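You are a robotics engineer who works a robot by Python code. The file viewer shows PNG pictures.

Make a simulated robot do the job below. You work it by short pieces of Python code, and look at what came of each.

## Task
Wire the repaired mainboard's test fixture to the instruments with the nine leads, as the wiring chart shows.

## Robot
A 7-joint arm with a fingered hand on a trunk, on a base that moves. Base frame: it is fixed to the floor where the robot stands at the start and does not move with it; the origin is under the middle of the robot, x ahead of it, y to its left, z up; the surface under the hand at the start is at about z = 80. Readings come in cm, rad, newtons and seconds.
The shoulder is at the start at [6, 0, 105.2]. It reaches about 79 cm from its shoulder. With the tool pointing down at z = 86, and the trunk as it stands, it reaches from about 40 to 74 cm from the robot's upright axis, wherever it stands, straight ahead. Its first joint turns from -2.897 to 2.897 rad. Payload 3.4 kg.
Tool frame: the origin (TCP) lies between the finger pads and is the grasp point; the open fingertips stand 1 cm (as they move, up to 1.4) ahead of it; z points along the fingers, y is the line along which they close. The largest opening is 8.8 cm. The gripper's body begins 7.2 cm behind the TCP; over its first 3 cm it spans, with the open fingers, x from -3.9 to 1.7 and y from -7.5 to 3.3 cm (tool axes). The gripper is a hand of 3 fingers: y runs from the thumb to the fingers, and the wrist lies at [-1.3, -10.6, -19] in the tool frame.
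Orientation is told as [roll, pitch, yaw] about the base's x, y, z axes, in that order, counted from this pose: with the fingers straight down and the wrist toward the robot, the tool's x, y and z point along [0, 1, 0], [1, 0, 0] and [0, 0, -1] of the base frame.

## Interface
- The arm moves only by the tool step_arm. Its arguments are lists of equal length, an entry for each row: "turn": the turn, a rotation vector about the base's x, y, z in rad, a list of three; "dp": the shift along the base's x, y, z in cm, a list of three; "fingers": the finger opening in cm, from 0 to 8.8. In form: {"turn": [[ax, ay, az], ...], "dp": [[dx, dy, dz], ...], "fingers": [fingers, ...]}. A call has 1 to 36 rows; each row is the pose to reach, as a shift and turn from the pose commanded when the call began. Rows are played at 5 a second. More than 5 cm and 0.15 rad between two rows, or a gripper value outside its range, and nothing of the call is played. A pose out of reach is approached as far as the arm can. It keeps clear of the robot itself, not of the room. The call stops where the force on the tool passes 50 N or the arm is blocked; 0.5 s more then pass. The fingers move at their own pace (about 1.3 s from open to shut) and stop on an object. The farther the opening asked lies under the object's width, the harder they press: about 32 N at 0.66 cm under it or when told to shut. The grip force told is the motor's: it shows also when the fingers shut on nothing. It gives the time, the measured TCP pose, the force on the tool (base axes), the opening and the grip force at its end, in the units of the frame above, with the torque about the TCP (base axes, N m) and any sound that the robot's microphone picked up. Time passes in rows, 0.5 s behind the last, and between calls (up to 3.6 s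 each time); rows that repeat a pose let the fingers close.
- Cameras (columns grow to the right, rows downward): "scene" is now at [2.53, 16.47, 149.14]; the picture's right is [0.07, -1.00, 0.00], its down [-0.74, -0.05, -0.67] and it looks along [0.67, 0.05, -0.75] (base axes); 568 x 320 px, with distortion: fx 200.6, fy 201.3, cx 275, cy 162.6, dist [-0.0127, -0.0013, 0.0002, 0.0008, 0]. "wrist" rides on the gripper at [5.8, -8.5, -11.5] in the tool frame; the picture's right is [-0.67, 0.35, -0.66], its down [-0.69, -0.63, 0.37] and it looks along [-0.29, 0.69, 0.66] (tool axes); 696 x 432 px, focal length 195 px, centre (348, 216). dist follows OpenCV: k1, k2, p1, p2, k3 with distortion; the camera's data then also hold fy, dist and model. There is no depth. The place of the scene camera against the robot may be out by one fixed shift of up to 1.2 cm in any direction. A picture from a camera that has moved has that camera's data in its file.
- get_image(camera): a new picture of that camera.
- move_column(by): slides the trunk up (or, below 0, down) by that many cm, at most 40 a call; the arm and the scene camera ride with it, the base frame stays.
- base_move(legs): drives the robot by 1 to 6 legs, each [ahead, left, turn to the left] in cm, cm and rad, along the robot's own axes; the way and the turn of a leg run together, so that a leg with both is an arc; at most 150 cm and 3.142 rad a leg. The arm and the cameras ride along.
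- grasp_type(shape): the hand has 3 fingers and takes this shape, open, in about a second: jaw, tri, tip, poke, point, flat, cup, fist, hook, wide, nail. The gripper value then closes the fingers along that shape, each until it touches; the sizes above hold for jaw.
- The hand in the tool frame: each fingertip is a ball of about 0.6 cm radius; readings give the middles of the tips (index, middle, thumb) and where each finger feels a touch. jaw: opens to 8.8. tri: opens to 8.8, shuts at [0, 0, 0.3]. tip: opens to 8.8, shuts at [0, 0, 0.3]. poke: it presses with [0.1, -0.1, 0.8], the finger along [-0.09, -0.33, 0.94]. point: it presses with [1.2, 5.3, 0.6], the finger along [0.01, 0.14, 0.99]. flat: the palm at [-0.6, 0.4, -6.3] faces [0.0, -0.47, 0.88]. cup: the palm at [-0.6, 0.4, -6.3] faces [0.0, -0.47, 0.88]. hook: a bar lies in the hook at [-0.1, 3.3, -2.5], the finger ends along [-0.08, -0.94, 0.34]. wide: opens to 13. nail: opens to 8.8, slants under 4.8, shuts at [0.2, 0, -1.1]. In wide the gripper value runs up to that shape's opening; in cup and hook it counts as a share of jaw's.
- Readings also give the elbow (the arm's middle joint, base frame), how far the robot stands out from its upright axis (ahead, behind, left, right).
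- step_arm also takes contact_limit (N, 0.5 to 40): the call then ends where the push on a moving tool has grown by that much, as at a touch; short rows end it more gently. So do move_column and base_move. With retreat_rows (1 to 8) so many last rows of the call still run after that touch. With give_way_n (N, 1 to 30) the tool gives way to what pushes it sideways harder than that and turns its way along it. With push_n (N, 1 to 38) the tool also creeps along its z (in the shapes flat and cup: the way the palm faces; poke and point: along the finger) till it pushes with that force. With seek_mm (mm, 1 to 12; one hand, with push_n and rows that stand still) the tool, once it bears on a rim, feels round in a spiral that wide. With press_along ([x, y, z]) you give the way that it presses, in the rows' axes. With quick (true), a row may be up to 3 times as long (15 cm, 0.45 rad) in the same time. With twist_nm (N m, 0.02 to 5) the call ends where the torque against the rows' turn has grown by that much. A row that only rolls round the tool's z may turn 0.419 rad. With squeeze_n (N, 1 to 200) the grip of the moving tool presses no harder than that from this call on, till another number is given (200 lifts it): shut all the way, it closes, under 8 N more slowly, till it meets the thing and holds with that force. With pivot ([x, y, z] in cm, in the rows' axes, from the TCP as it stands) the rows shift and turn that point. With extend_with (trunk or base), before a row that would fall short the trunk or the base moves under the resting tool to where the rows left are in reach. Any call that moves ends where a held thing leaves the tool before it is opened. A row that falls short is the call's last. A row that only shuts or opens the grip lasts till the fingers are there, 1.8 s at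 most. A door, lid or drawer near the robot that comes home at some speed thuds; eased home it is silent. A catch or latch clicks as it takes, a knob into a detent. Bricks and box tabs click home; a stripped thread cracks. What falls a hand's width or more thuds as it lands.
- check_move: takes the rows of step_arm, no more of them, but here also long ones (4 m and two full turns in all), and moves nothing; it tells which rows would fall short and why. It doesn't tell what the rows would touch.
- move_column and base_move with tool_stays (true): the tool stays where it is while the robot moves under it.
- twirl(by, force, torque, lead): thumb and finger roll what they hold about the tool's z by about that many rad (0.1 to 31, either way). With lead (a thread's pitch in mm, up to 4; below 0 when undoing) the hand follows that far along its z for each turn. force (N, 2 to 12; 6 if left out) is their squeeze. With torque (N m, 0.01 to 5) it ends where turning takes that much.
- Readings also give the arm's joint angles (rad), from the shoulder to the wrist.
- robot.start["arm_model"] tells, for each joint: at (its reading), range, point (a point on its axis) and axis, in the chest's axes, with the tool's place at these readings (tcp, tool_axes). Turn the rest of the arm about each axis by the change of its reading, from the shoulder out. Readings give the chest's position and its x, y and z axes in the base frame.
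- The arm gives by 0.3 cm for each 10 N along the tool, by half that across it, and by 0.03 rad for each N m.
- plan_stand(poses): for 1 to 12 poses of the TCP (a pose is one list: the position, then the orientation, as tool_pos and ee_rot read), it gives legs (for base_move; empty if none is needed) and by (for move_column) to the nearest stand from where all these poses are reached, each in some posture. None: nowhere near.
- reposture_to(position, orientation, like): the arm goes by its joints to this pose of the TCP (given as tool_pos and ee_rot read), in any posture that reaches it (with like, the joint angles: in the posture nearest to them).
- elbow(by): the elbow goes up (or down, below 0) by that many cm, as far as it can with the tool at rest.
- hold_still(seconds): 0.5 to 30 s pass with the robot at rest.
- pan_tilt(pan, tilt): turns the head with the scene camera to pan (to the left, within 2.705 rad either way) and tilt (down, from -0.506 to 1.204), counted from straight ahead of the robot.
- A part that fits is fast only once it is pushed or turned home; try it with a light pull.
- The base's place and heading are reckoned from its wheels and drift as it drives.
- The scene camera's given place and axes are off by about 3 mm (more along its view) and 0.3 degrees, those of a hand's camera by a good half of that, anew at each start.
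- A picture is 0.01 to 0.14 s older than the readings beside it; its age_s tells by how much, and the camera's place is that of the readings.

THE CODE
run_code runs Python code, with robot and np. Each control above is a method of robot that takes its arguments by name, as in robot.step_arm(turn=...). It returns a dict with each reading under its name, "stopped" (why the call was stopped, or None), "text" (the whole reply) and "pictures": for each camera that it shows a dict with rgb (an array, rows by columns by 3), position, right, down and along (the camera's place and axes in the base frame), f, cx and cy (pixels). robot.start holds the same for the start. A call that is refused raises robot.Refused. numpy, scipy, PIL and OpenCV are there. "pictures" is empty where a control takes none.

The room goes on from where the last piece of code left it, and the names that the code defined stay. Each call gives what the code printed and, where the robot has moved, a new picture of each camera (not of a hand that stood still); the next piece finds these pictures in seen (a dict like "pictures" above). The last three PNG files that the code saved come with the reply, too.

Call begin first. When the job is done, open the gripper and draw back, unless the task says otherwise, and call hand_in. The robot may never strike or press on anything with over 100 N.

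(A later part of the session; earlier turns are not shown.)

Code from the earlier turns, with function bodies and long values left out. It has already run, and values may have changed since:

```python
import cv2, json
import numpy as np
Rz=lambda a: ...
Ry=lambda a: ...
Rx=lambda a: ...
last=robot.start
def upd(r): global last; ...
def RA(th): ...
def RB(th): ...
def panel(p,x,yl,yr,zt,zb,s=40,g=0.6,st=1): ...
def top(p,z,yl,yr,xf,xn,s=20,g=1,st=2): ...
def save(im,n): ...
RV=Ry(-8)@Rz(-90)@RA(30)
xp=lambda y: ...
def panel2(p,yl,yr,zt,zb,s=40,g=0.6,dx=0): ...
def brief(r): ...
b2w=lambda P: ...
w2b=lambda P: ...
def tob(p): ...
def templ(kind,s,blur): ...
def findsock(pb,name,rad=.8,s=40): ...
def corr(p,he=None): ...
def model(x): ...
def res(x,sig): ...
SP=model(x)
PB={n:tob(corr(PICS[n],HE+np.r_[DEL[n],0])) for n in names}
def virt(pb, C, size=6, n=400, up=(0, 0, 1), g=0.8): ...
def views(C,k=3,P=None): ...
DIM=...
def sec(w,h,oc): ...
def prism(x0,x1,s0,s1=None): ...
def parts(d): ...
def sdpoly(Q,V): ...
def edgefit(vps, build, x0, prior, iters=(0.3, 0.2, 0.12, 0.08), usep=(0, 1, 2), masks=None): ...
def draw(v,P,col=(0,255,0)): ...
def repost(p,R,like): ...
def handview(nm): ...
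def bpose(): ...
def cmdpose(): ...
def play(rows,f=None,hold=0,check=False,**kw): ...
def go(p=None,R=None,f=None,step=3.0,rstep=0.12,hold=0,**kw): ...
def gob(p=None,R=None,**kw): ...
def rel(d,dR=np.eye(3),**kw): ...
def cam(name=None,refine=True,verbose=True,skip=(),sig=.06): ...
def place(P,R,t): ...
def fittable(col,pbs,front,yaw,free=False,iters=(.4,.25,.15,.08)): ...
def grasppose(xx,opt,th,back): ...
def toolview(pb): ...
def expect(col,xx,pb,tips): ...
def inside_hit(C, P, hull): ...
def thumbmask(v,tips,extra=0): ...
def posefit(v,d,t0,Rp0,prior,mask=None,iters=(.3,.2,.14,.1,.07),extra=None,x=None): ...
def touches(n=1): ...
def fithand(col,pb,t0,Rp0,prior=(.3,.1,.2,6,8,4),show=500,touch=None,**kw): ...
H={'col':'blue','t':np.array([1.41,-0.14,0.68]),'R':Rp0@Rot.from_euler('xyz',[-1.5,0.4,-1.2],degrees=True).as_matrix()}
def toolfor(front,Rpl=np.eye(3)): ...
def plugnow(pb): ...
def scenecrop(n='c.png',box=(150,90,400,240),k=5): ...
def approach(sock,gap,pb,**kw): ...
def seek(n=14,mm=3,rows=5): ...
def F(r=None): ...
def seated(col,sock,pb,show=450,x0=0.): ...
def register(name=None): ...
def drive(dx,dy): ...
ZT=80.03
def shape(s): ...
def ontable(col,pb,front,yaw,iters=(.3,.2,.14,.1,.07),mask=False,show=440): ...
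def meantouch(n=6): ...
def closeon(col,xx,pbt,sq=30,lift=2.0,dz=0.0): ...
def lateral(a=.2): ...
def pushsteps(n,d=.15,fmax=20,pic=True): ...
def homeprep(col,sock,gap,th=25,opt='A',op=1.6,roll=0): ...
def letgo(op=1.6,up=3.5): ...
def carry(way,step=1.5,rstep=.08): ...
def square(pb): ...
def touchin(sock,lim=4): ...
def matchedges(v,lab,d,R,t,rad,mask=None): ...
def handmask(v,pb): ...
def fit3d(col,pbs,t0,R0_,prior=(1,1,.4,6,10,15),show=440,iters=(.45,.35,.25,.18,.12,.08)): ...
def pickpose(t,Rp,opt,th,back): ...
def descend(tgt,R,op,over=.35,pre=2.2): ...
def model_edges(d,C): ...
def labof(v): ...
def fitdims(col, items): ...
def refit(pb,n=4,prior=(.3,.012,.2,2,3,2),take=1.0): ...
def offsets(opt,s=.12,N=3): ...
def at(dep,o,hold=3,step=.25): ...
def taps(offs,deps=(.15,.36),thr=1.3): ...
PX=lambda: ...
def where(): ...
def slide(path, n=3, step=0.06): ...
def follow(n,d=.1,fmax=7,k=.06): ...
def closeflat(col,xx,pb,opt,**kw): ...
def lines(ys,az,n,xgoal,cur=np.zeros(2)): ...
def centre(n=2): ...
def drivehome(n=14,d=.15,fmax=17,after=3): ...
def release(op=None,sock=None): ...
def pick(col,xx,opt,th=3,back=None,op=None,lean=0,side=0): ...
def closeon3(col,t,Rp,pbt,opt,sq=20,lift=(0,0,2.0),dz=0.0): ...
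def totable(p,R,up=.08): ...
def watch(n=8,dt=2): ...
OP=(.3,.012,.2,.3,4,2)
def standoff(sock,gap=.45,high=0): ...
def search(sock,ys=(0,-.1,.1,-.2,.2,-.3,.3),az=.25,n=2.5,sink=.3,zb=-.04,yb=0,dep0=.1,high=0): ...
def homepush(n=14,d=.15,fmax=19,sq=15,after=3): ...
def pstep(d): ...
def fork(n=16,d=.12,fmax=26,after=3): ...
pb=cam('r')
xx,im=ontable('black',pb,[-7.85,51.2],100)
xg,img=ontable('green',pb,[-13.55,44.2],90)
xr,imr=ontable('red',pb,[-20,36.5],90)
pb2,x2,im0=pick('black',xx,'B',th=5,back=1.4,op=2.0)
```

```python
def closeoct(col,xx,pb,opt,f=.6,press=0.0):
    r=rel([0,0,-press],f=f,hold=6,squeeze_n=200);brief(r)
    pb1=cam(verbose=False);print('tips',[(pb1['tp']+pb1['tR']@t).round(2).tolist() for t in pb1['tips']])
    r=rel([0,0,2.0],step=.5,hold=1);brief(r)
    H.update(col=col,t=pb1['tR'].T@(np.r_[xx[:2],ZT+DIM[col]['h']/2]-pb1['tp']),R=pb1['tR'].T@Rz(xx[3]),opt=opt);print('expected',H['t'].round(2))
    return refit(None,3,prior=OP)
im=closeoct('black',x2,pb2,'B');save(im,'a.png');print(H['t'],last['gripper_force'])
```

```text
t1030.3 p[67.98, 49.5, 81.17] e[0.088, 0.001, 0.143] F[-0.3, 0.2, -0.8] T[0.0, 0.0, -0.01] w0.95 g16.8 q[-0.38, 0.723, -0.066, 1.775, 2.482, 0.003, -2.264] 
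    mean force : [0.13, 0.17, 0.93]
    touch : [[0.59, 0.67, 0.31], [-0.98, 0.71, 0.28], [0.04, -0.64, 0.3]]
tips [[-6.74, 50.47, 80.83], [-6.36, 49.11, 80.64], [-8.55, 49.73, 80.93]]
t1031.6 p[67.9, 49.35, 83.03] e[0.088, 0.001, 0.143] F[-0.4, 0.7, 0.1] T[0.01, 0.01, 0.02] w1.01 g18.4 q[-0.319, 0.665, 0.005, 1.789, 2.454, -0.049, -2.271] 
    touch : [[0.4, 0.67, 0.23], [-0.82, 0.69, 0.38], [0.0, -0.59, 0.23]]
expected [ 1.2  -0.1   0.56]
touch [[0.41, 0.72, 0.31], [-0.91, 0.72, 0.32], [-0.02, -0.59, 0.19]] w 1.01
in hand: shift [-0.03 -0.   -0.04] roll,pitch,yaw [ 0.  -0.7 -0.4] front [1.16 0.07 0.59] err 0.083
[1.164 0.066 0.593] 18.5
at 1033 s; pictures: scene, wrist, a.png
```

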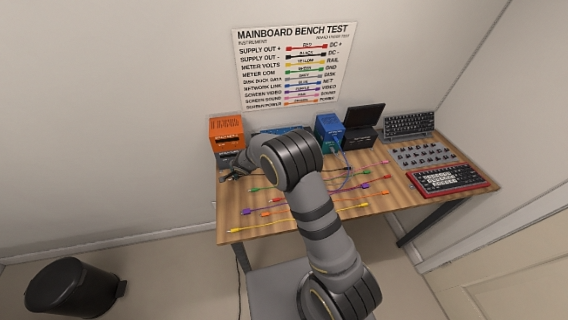

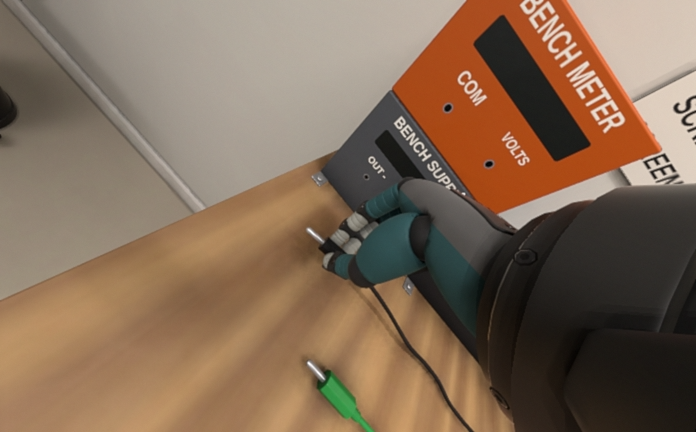

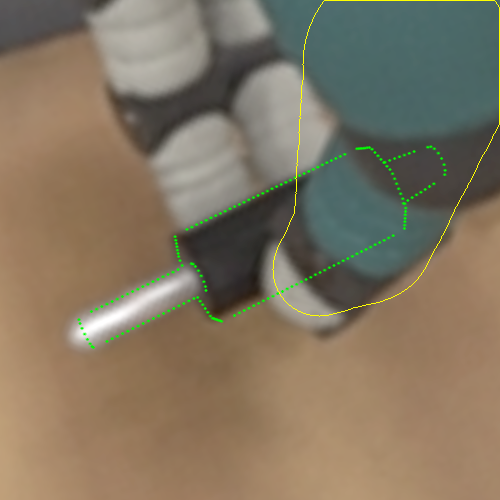

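```python
for i in range(4):
    r=upd(robot.hold_still(seconds=3));print(r['t'],r['gripper_width'],r['gripper_force'],r.get('touch'))
im=refit(None,2,prior=OP);save(im,'a.png')
def carry2(way,step=1.5,rstep=.08,**kw):
    # (X,Y,Z,yaw,noseup)
    for w in way:
        Rp=Rz(w[3])@Ry(-(w[4] if len(w)>4 else 0))@Rx(w[5] if len(w)>5 else 0)
        r=gob(*toolfor(w[:3],Rp),step=step,rstep=rstep,**kw);print(w,'F',F(r),'w',r['gripper_width'],r['gripper_force'],'q',r['joint angles'])
        if r['stopped'] or any('reach' in k for k in r) or r['gripper_width']<.7*0+.5*(DIM[H['col']]['w']-.3):return False
    return True
if last['gripper_width']>.9:
    carry2([(-11,55,86,95,5),(-12,57,95,92,15)])
scenecrop(box=(190,110,400,240))
```

```text
1036.1 0.97 17.8 [[0.37, 0.64, 0.31], [-0.9, 0.64, 0.34], [-0.12, -0.62, 0.23]]
1039.1 0.91 16.4 [[0.45, 0.59, 0.33], [-0.89, 0.72, 0.35], [0.01, -0.62, 0.27]]
1042.1 0.9 17.1 [[0.73, 0.53, 0.36], [-0.96, 0.65, 0.3], [0.04, -0.56, 0.27]]
1045.1 0.92 17.9 [[0.41, 0.59, 0.37], [-0.96, 0.62, 0.23], [-0.02, -0.59, 0.22]]
touch [[0.46, 0.62, 0.26], [-0.92, 0.61, 0.34], [0.0, -0.56, 0.29]] w 0.92
in hand: shift [ 0.   -0.   -0.05] roll,pitch,yaw [ 0.  -0.1  0.6] front [1.16 0.03 0.64] err 0.062
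(-11, 55, 86, 95, 5) F [-1.3 -0.2  0.7] w 0.91 17.5 q [-0.536, 0.538, -0.113, 1.885, 2.517, -0.082, -2.091]
STOPPED: stopped in row 7: the held thing left the tool; the commanded pose is now the measured one []
(-12, 57, 95, 92, 15) F [0.3 0.  0. ] w 0.61 14.4 q [-0.155, 0.351, 0.323, 1.915, 2.55, -0.204, -2.096]
at 1050 s; pictures: scene, wrist, a.png, c.png
```

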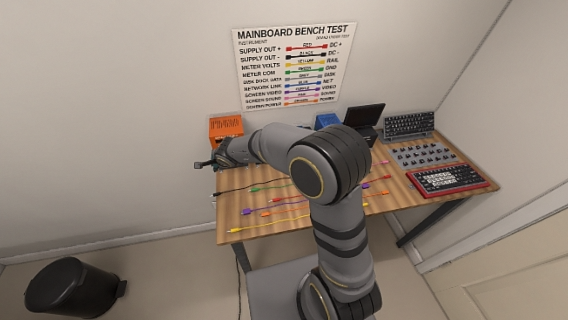

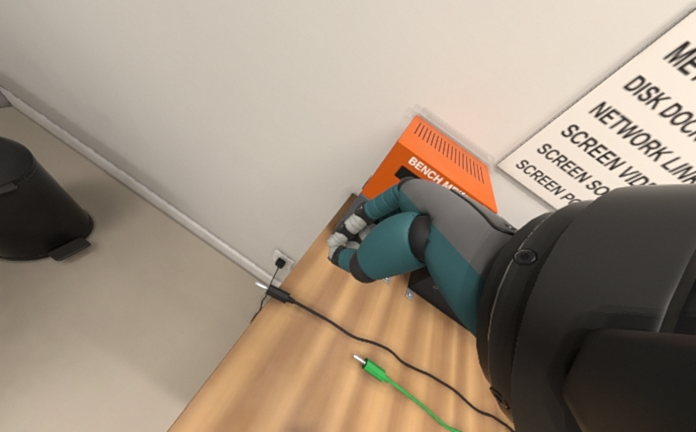

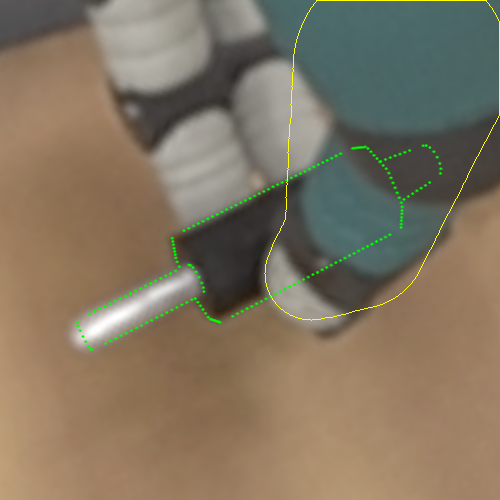

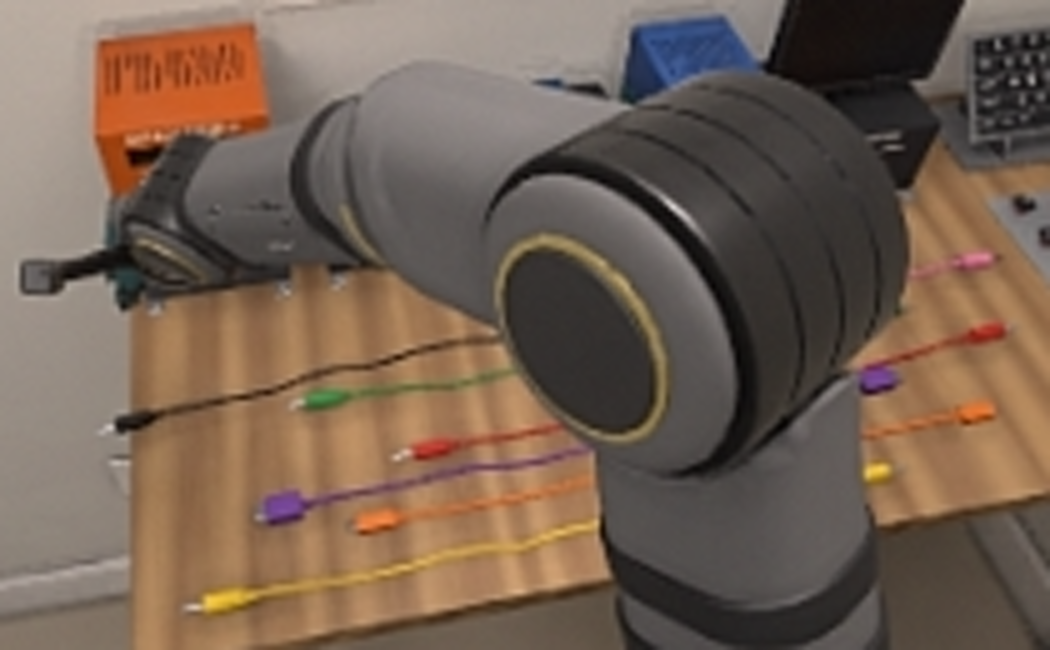

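```python
go(f=2.0,hold=3)
brief(gob([-10,52,88],Rz(92)@RB(0),hold=3));pb=cam('r')
save(top(pb,80.6,64,40,-2,-22,40),'b.png')
save(top(pb,80.03,64,40,-2,-22,40),'c.png')
```

```text
t1052.3 p[65.6, 51.79, 87.99] e[-0.006, -0.001, -0.021] F[0.0, 0.2, 0.2] T[0.03, 0.0, -0.02] w1.89 g0.1 q[-0.442, 0.524, 0.051, 1.826, 2.124, -0.372, -1.768] 
    mean force : [0.49, -0.27, 0.11]
cam fix [ 0.053 -0.171  0.075] ['DC+', 'COM'] rms 0.06
at 1052 s; pictures: scene, wrist, b.png, c.png
```

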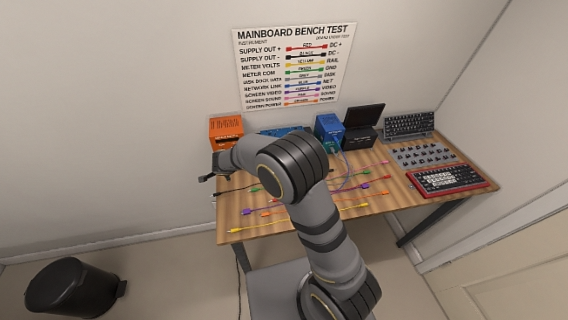

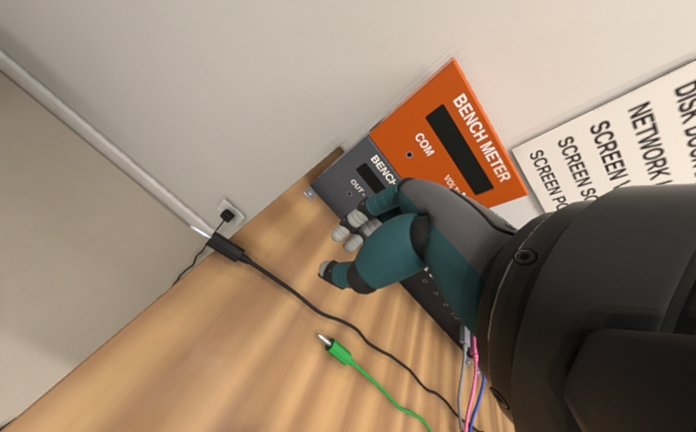

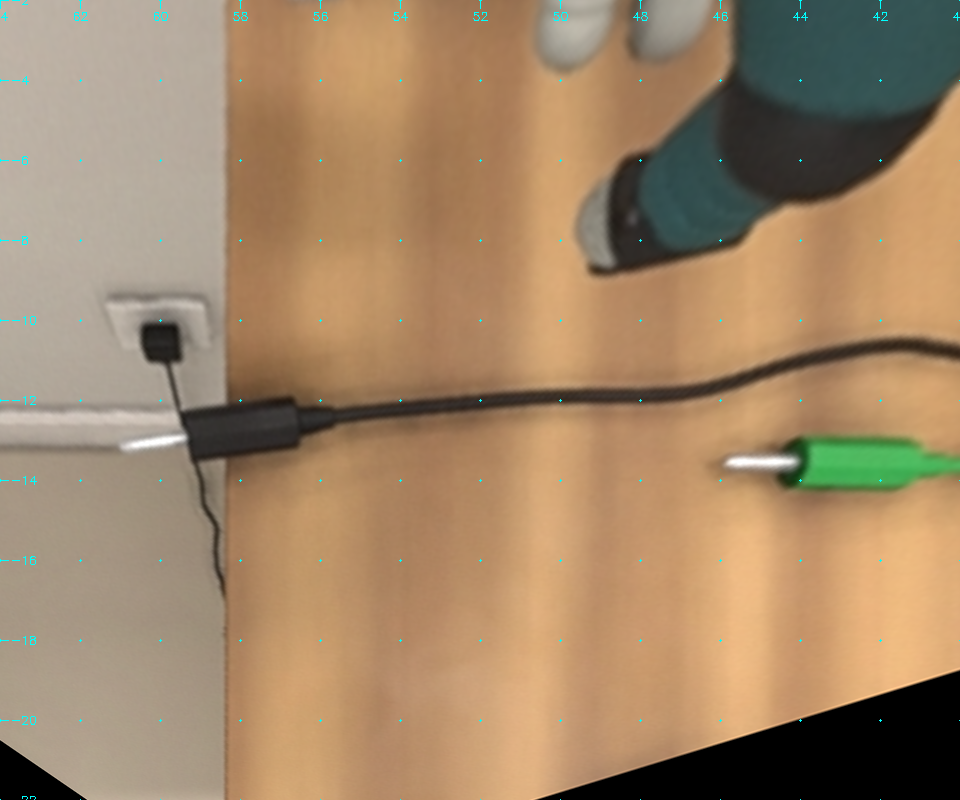

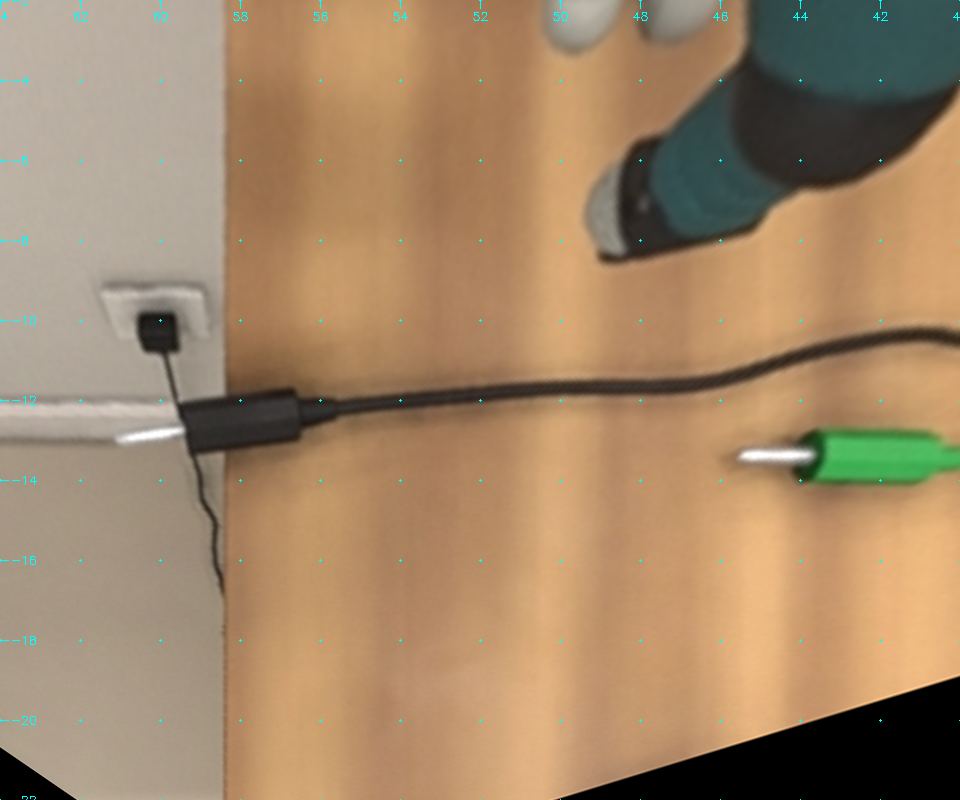

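```python
xx,im=ontable('black',pb,[-12.9,59.3],96)
pb2,x2,im0=pick('black',xx,'B',th=0,back=1.45,op=2.0)
print([(pb2['tp']+pb2['tR']@t).round(2) for t in pb2['tips']],F(),last.get('touch'))
def presstable(f=1.6,n=5):
    r=rel([0,0,0],f=f,hold=4,squeeze_n=200)
    for i in range(8):
        fz=F()[2]
        if fz>n-1:break
        r=rel([0,0,-min(.12,max(.04,(n-fz)*.035))],hold=3)
    pb=cam(verbose=False);print('pressed',F(),last['gripper_width'],last.get('touch'),'tp',pb['tp'].round(2),'tips',[(pb['tp']+pb['tR']@t).round(2).tolist() for t in pb['tips']]);return pb
pb3=presstable()
x3,im1=ontable('black',pb3,x2,x2[3],iters=(.2,.14,.1,.07),mask=True,show=500)
save(np.hstack([im0,im1]),'b.png')
```

```text
black on table [-12.94  59.35  80.03  97.79] err 0.107
t1053.7 p[63.12, 58.11, 85.77] e[-0.004, 0.002, 0.072] F[0.5, -0.5, -0.3] T[-0.01, -0.02, 0.0] w1.89 g0.1 q[-0.595, 0.599, 0.03, 1.785, 2.065, -0.372, -1.665] 
cam fix [ 0.004 -0.113  0.039] ['COM', 'VOLTS'] rms 0.09
STOPPED: stopped in row 12: the force on the tool changed by as much as was asked; the commanded pose now lies on the row's line, as far along as the tool got []
t1059.9 p[63.31, 57.98, 81.03] e[-0.004, 0.002, 0.072] F[0.3, 0.4, 2.1] T[0.01, -0.01, 0.04] w1.99 g0.0 q[-0.696, 0.728, -0.098, 1.766, 1.887, -0.271, -1.422] STOP: stopped in row 12: the force on the tool changed by as much as was asked; the commanded pose now lies on the row's line, as far along as the tool got
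    touch : [[0.28, 1.64, 0.9], [-0.6, 1.54, 0.98], None]
    stopped in row 12 : the force on the tool changed by as much as was asked; the commanded pose now lies on the row's line, as far along as the tool got
cam fix [-0.004 -0.008  0.025] ['COM'] rms 0.01
tool [-12.792  57.88   81.001] aim [-12.739  57.911  81.13 ]
black on table [-12.94  59.26  80.03  96.54] err 0.06
[array([-11.26,  58.6 ,  80.64]), array([-11.07,  57.21,  80.68]), array([-14.32,  57.63,  80.87])] [0.3 0.4 2.1] [[0.28, 1.64, 0.9], [-0.6, 1.54, 0.98], None]
STOPPED: stopped in row 2: the held thing left the tool; the commanded pose is now the measured one []
pressed [-1.3  0.2  4.4] 1.53 [[0.38, 1.4, 1.05], [-0.62, 1.13, 1.01], [0.33, -1.62, 1.02]] tp [-12.86  57.82  80.98] tips [[-11.62, 58.45, 80.74], [-11.49, 57.13, 80.7], [-14.29, 57.63, 80.73]]
black on table [-13.04  59.28  80.03  97.52] err 0.051
at 1062 s; pictures: scene, wrist, b.png
```

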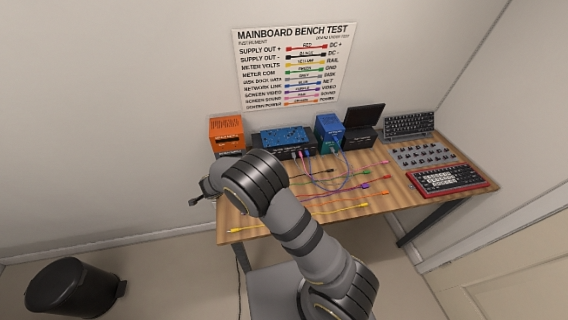

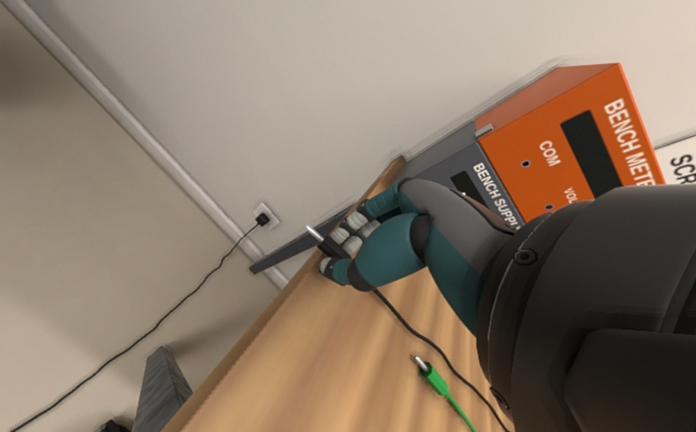

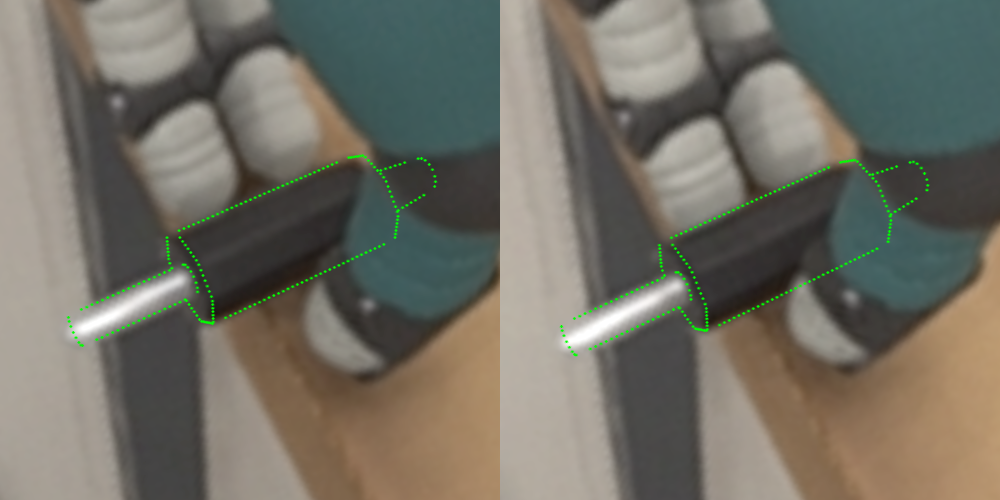

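```python
def closeoct(col,xx,opt,f=.78,lift=(0,0,1.5)):
    r=rel([0,0,0],f=f,hold=6,squeeze_n=200);brief(r)
    if r['stopped']:r=rel([0,0,0],f=f,hold=5);brief(r)
    pb1=cam(verbose=False);print('tp',pb1['tp'].round(2),'tips',[(pb1['tp']+pb1['tR']@t).round(2).tolist() for t in pb1['tips']])
    r=rel(lift,step=.4,hold=1);brief(r)
    H.update(col=col,t=pb1['tR'].T@(np.r_[xx[:2],ZT+DIM[col]['h']/2]-pb1['tp']),R=pb1['tR'].T@Rz(xx[3]),opt=opt);print('expected',H['t'].round(2))
    return refit(None,3,prior=OP)
im=closeoct('black',x3,'B',lift=(0,-.5,1.5));
rel([0,-3,0],step=1)
def creep(n=6,dt=4):
    for i in range(n):
        r=upd(robot.hold_still(seconds=dt));print(r['t'],r['gripper_width'],r['gripper_force'],r.get('touch'))
        if r['gripper_force']<3:break
creep()
im2=refit(None,3,prior=OP);save(np.hstack([im,im2]),'a.png')
```

```text
t1064.2 p[63.36, 57.73, 81.02] e[-0.004, 0.0, 0.072] F[0.4, -0.3, 2.7] T[0.02, -0.03, -0.01] w1.08 g15.0 q[-0.696, 0.73, -0.101, 1.766, 1.883, -0.269, -1.417] 
    mean force : [-0.15, 0.12, 2.41]
    touch : [[0.49, 0.78, 0.51], [-0.98, 0.63, 0.28], [-0.05, -0.58, 0.18]]
tp [-12.73  57.78  80.92] tips [[-11.76, 58.46, 80.6], [-11.56, 57.06, 80.73], [-13.72, 57.63, 80.71]]
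t1065.5 p[63.34, 57.32, 82.32] e[-0.004, 0.002, 0.072] F[0.0, 0.2, 0.3] T[-0.01, -0.02, -0.01] w1.08 g15.3 q[-0.656, 0.681, -0.061, 1.791, 1.92, -0.29, -1.485] 
    touch : [[0.63, 0.73, 0.38], [-0.82, 0.73, 0.22], [-0.05, -0.61, 0.26]]
expected [ 1.54 -0.1   0.29]
touch [[0.41, 0.69, 0.29], [-0.91, 0.61, 0.28], [0.07, -0.63, 0.19]] w 1.11
in hand: shift [-0.02 -0.    0.06] roll,pitch,yaw [ 0. -1. -1.] front [ 1.51 -0.02  0.23] err 0.052
1072.6 1.08 14.3 [[0.41, 0.66, 0.25], [-0.97, 0.68, 0.29], [-0.03, -0.54, 0.25]]
1076.6 1.08 14.4 [[0.31, 0.66, 0.28], [-0.87, 0.76, 0.35], [0.04, -0.64, 0.18]]
1080.6 1.03 15.0 [[0.53, 0.69, 0.27], [-1.02, 0.65, 0.32], [0.12, -0.56, 0.25]]
1084.7 0.86 5.4 [[0.45, 0.74, 0.26], [-0.84, 0.63, 0.31], [0.0, -0.63, 0.28]]
1088.7 0.83 6.8 [[0.55, 0.72, 0.3], [-0.94, 0.69, 0.31], [-0.07, -0.69, 0.29]]
1092.7 0.79 1.3 [[0.52, 0.59, 0.39], [-0.9, 0.59, 0.38], [-0.01, -0.67, 0.36]]
touch [[0.53, 0.68, 0.34], [-0.91, 0.59, 0.36], [0.03, -0.67, 0.25]] w 0.84
in hand: shift [ 0.   -0.   -0.14] roll,pitch,yaw [ 0.  -0.7 -0.9] front [ 1.52 -0.02  0.36] err 0.053
at 1094 s; pictures: scene, wrist, a.png
```

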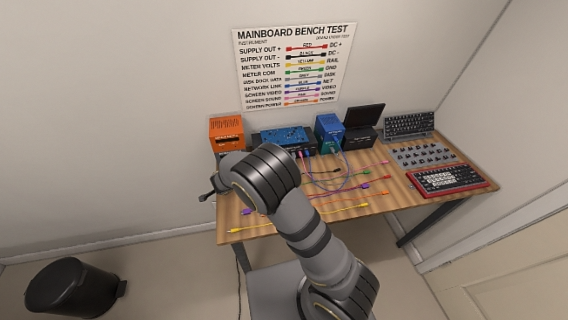

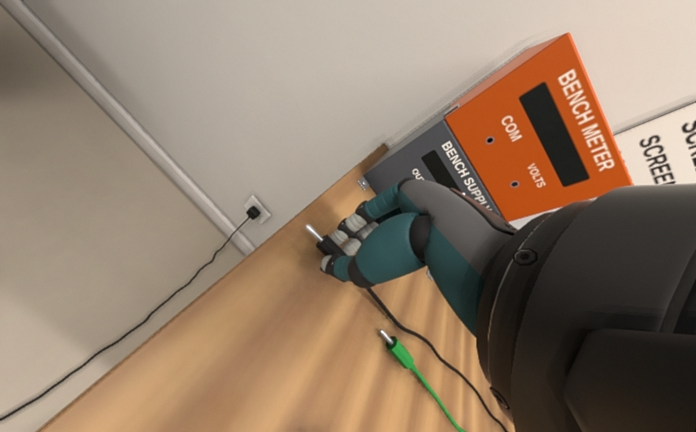

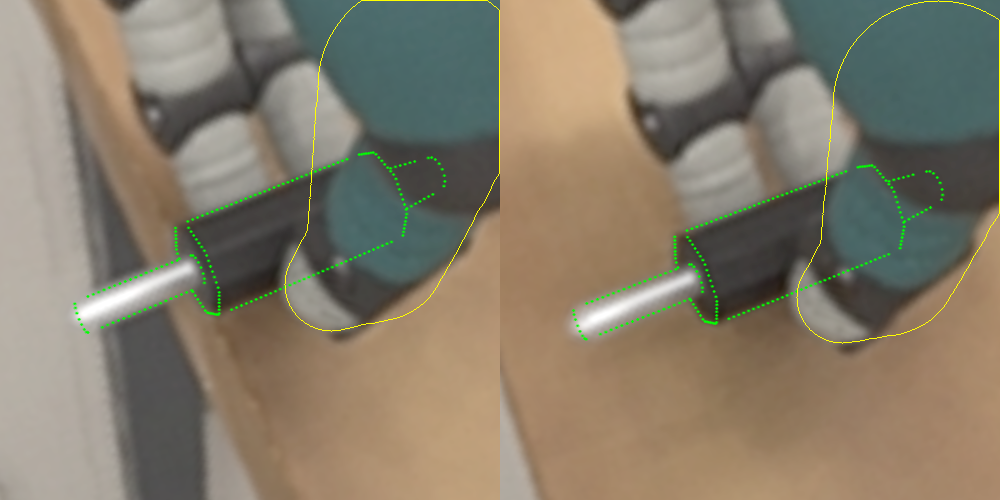

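```python
tp=[]
for i in range(4):
    r=upd(robot.hold_still(seconds=.5));tp.append(r['fingertips']);print(r['t'],r['gripper_width'],r['gripper_force'],r.get('touch'),r['fingertips'])
print(np.mean(tp,0).round(2))
pb=cam('now',refine=False)
a=virt(toolview(pb),np.array([0,0,-2.5]),13,650,up=(0,0,-1),g=.7)[0]
b=virt(toolview(PB['t2']),np.array([0,0,-2.5]),13,650,up=(0,0,-1),g=.7)[0]
save(np.hstack([b,a]),'a.png');print(r['text'])
```

```text
1094.7 0.93 5.6 [[0.47, 0.63, 0.35], [-0.9, 0.6, 0.37], [0.14, -0.68, 0.28]] [[0.51, 1.19, 0.35], [-0.9, 1.06, 0.25], [0.07, -1.12, 0.18]]
1095.3 0.85 5.1 [[0.53, 0.68, 0.35], [-0.85, 0.6, 0.39], [0.11, -0.72, 0.26]] [[0.49, 0.95, 0.35], [-0.99, 0.98, 0.36], [0.07, -1.12, 0.18]]
1095.8 0.86 5.8 [[0.55, 0.59, 0.25], [-1.01, 0.63, 0.4], [-0.02, -0.68, 0.28]] [[0.49, 1.09, 0.31], [-0.99, 0.98, 0.36], [-0.01, -1.25, 0.28]]
1096.3 0.8 2.3 [[0.51, 0.59, 0.21], [-1.01, 0.59, 0.41], [0.03, -0.71, 0.32]] [[0.46, 1.0, 0.39], [-1.05, 1.11, 0.41], [-0.03, -1.11, 0.32]]
[[ 0.49  1.06  0.35]
 [-0.98  1.03  0.34]
 [ 0.02 -1.15  0.24]]
t: 1096.3
tool_pos: [63.03, 54.31, 82.33]
ee_rot: [-0.004, 0.002, 0.072]
contact_force: [0.5, 0.8, -0.5]
mean force: [-0.11, 0.03, -0.67]
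ft_torque: [-0.01, 0.01, -0.03]
gripper_width: 0.8
gripper_force: 2.3
shape: jaw
fingertips: [[0.46, 1.0, 0.39], [-1.05, 1.11, 0.41], [-0.03, -1.11, 0.32]]
touch: [[0.51, 0.59, 0.21], [-1.01, 0.59, 0.41], [0.03, -0.71, 0.32]]
joint angles: [-0.667, 0.639, -0.143, 1.878, 1.813, -0.209, -1.393]
elbow: [33.57, 43.13, 124.36]
trunk travel left (down, up): [-52.8, 6.2]
robot x, y, heading: [12.76, 32.73, -0.01]
stands out: [54.5, 26.8, 29.3, 26.6]
chest position: [12.81, 32.62, 105.41]
chest axes: [[0.9999, -0.0148, 0.0002], [0.0148, 0.9999, -0.001], [-0.0002, 0.001, 1.0]]
head pan, tilt: [-0.25, 0.848]
at 1096 s; pictures: scene, wrist, a.png
```

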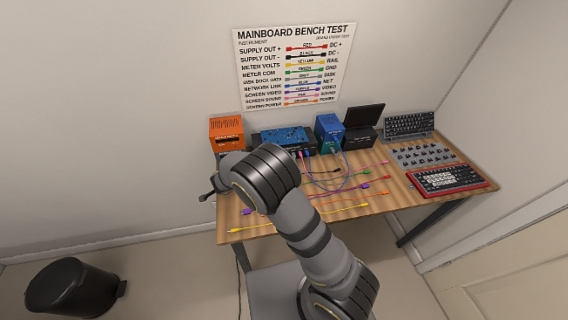

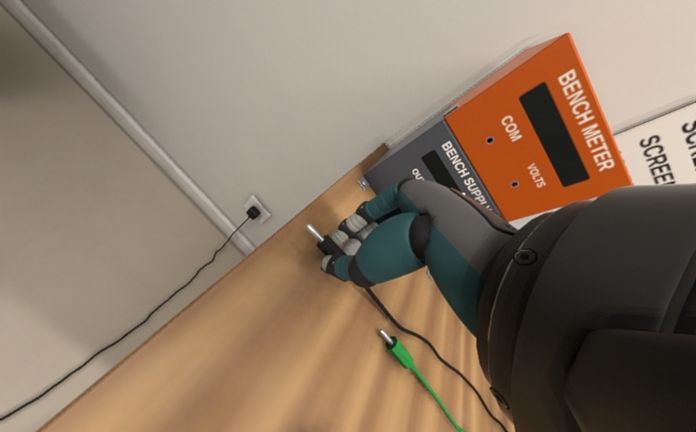

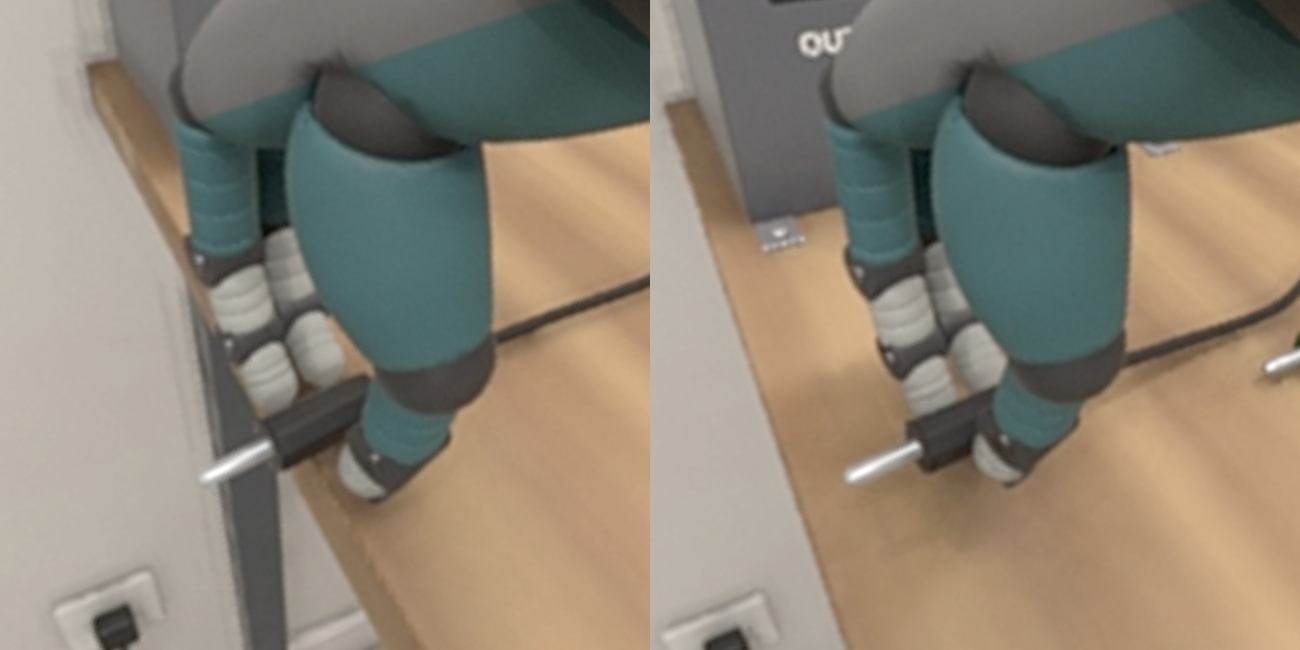

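```python
def monitor(n=6,dt=4):
    ims=[]
    for i in range(n):
        r=upd(robot.hold_still(seconds=dt));print(r['t'],r['gripper_width'],r['gripper_force'],r.get('touch'),end=' ')
        if not r.get('touch') or any(t is None for t in r['touch']):print();break
        pb=cam(refine=False);t,Rp,im=fithand(H['col'],pb,H['t'].copy(),H['R'],prior=OP);H['t']=t;H['R']=Rp;ims.append(cv2.resize(im,(330,330)))
    ims+=[np.zeros((330,330,3),np.uint8)]*(8-len(ims));save(np.vstack([np.hstack(ims[:4]),np.hstack(ims[4:8])]),'a.png')
monitor(8,4)
```

```text
1100.3 0.74 1.5 [[0.53, 0.68, 0.45], [-0.9, 0.58, 0.58], [0.04, -0.7, 0.35]] in hand: shift [-0.01 -0.    0.1 ] roll,pitch,yaw [ 0.  -4.3  0.1] front [ 1.51 -0.02  0.26] err 0.05
1104.3 0.88 5.3 [[0.53, 0.69, 0.29], [-0.93, 0.62, 0.37], [0.08, -0.62, 0.23]] in hand: shift [ 0.02 -0.    0.07] roll,pitch,yaw [ 0.  -2.3  0.2] front [ 1.52 -0.02  0.19] err 0.045
1108.3 0.71 1.3 [[0.45, 0.68, 0.33], [-0.9, 0.54, 0.56], [-0.01, -0.66, 0.32]] in hand: shift [-0.02 -0.   -0.03] roll,pitch,yaw [ 0.  -1.3  0.1] front [ 1.51 -0.01  0.22] err 0.049
1112.3 0.83 3.7 [[0.52, 0.68, 0.29], [-0.91, 0.49, 0.5], [0.0, -0.59, 0.35]] in hand: shift [ 0.02 -0.    0.11] roll,pitch,yaw [ 0.1 -2.6  0. ] front [ 1.51 -0.01  0.11] err 0.052
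1116.3 0.85 5.2 [[0.54, 0.57, 0.34], [-0.88, 0.67, 0.46], [-0.02, -0.76, 0.23]] in hand: shift [-0.06 -0.   -0.1 ] roll,pitch,yaw [ 0.  -0.6  0.8] front [ 1.47 -0.01  0.22] err 0.038
1120.3 0.81 1.2 [[0.49, 0.59, 0.38], [-0.86, 0.51, 0.5], [0.08, -0.77, 0.39]] in hand: shift [-0.02 -0.   -0.14] roll,pitch,yaw [0.  1.2 0.6] front [ 1.48 -0.01  0.37] err 0.026
1124.3 0.88 4.1 [[0.49, 0.58, 0.33], [-0.86, 0.55, 0.54], [0.17, -0.51, 0.38]] in hand: shift [ 0.04 -0.    0.09] roll,pitch,yaw [ 0.  -1.7 -0.1] front [ 1.51 -0.01  0.27] err 0.032
1128.3 0.88 3.8 [[0.45, 0.53, 0.44], [-0.87, 0.65, 0.46], [0.06, -0.61, 0.49]] in hand: shift [-0. -0.  0.] roll,pitch,yaw [ 0.  -0.2  0.1] front [ 1.51 -0.01  0.27] err 0.029
at 1128 s; pictures: scene, wrist, a.png
```

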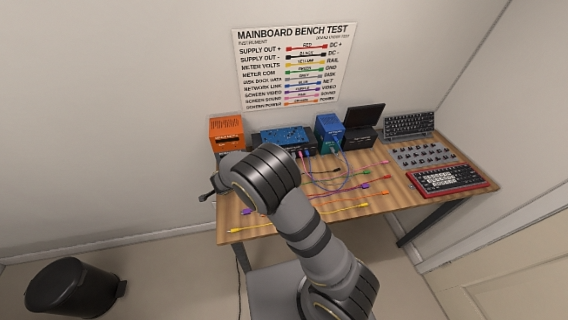

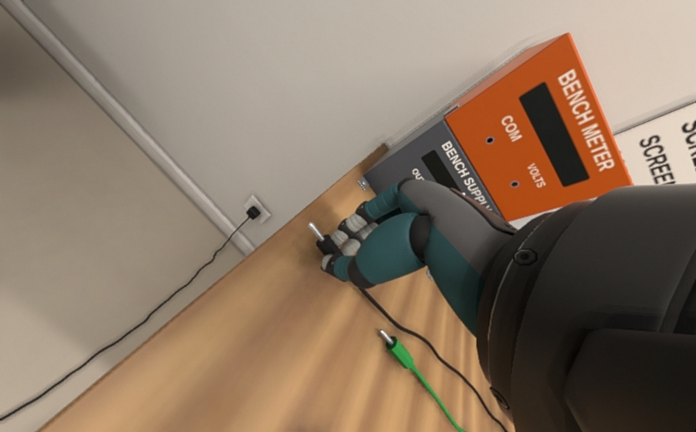

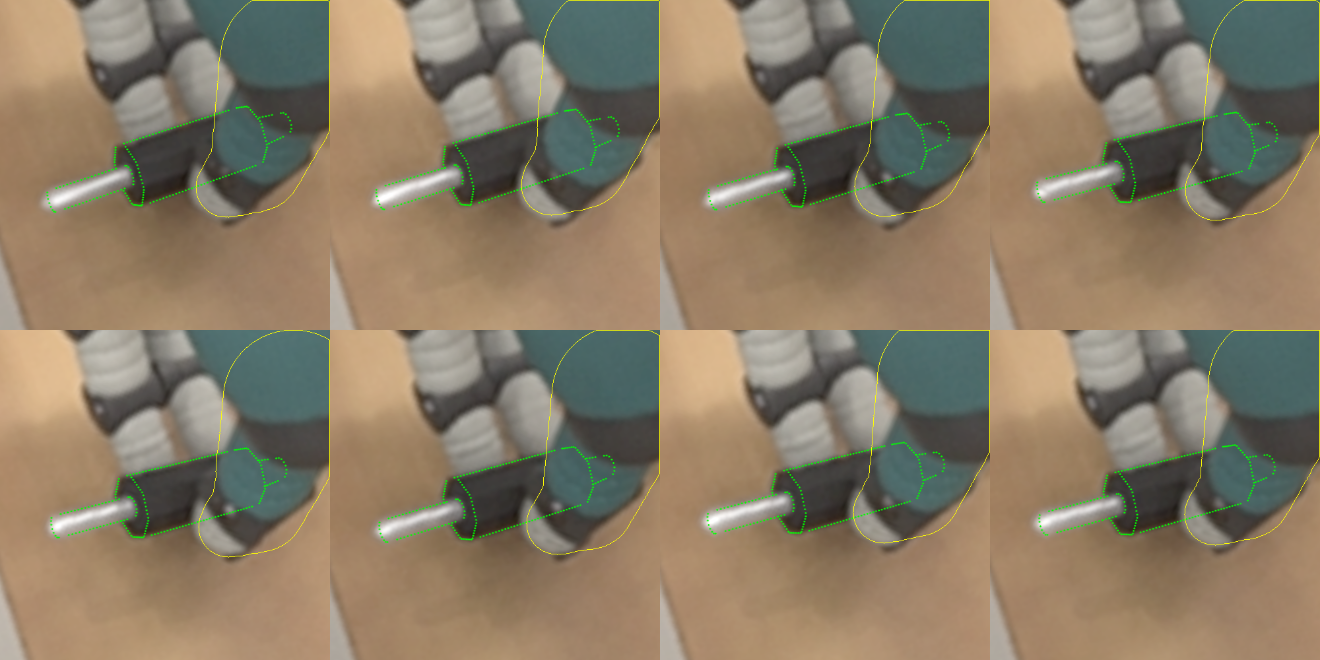

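```python
pb=cam('now',refine=False)
ims=[virt(PB['v1'],SP['SOUND']+[-2.2,0,0],3.6,430,g=1.2)[0],virt(PB['r'],[-13.57,43.6,80.6],3.6,430,g=1)[0],virt(pb,pb['tp']+pb['tR']@H['t'],3.2,430,g=.5)[0]]
print(list(PB))
save(np.hstack(ims),'a.png')
```

```text
['s0', 's1', 'v0', 'v1', 'v2', 'v3', 'v4', 'v5', 'v6', 'v7', 'v8', 'v9', 'v10', 'v11', 'bl1', 't', 't2', 'g0', 'g1', 'n1', 'n2', 'n3', 'n4', 'n5', 'n6', 'n7', 'n8', 'br1', 'r1', 'gr1', 'r2', 'gl1', 'gl2', 'd1', 'd2', 'a1', 'a2', 'd3', 'd4', 'd5', 'hp', 'r3', 'r4', 'gr2', 'e1', 'f1', 'f2', 'f3', 'f4', 'e2', 'f5', 'f6', 'f7', 'e4', 'br2', 'e5', 'e6', 'k1', 'k2', 'r5', 'pl1', 'p1', 'pl2', 'p2', 'p3', 'ov', 'r', 'now']
at 1128 s; pictures: a.png
```

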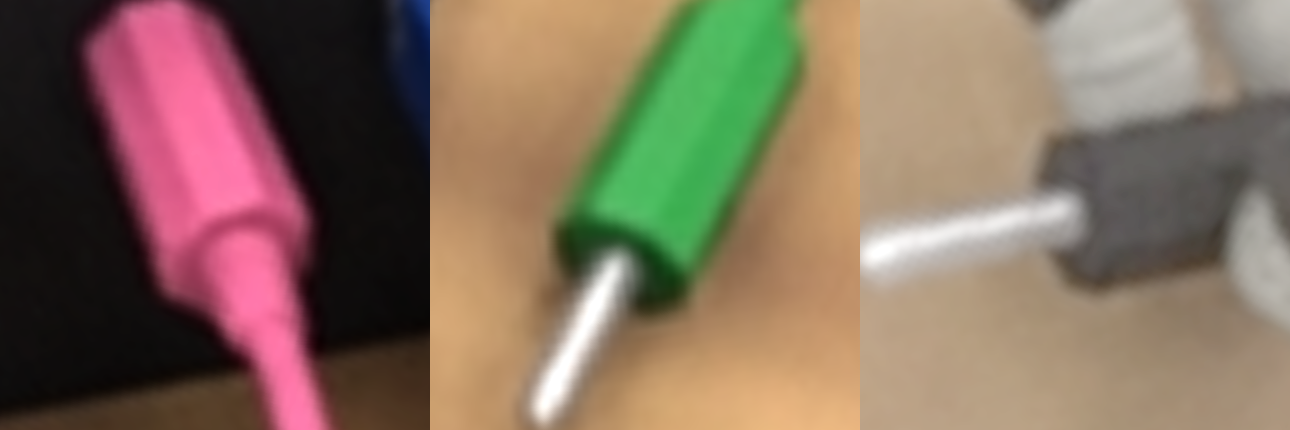

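```python
r=rel([0,0,0],f=.47,hold=5);brief(r)
monitor(8,4)
```

```text
t1130.3 p[63.03, 54.31, 82.33] e[-0.004, 0.002, 0.072] F[-0.1, 0.0, -0.1] T[0.0, 0.0, 0.02] w0.79 g8.9 q[-0.667, 0.639, -0.141, 1.878, 1.813, -0.209, -1.393] 
    mean force : [-0.01, -0.01, 0.02]
    touch : [[0.49, 0.57, 0.41], [-0.78, 0.62, 0.7], [0.06, -0.59, 0.43]]
1134.4 0.66 6.9 [[0.55, 0.59, 0.46], [-0.65, 0.64, 0.79], [0.19, -0.48, 0.34]] in hand: shift [ 0.1 -0.   0. ] roll,pitch,yaw [ 0.  -6.6 -0.1] front [ 1.6  -0.01  0.24] err 0.04
1138.4 0.43 0.0 None
at 1138 s; pictures: scene, wrist, a.png
```

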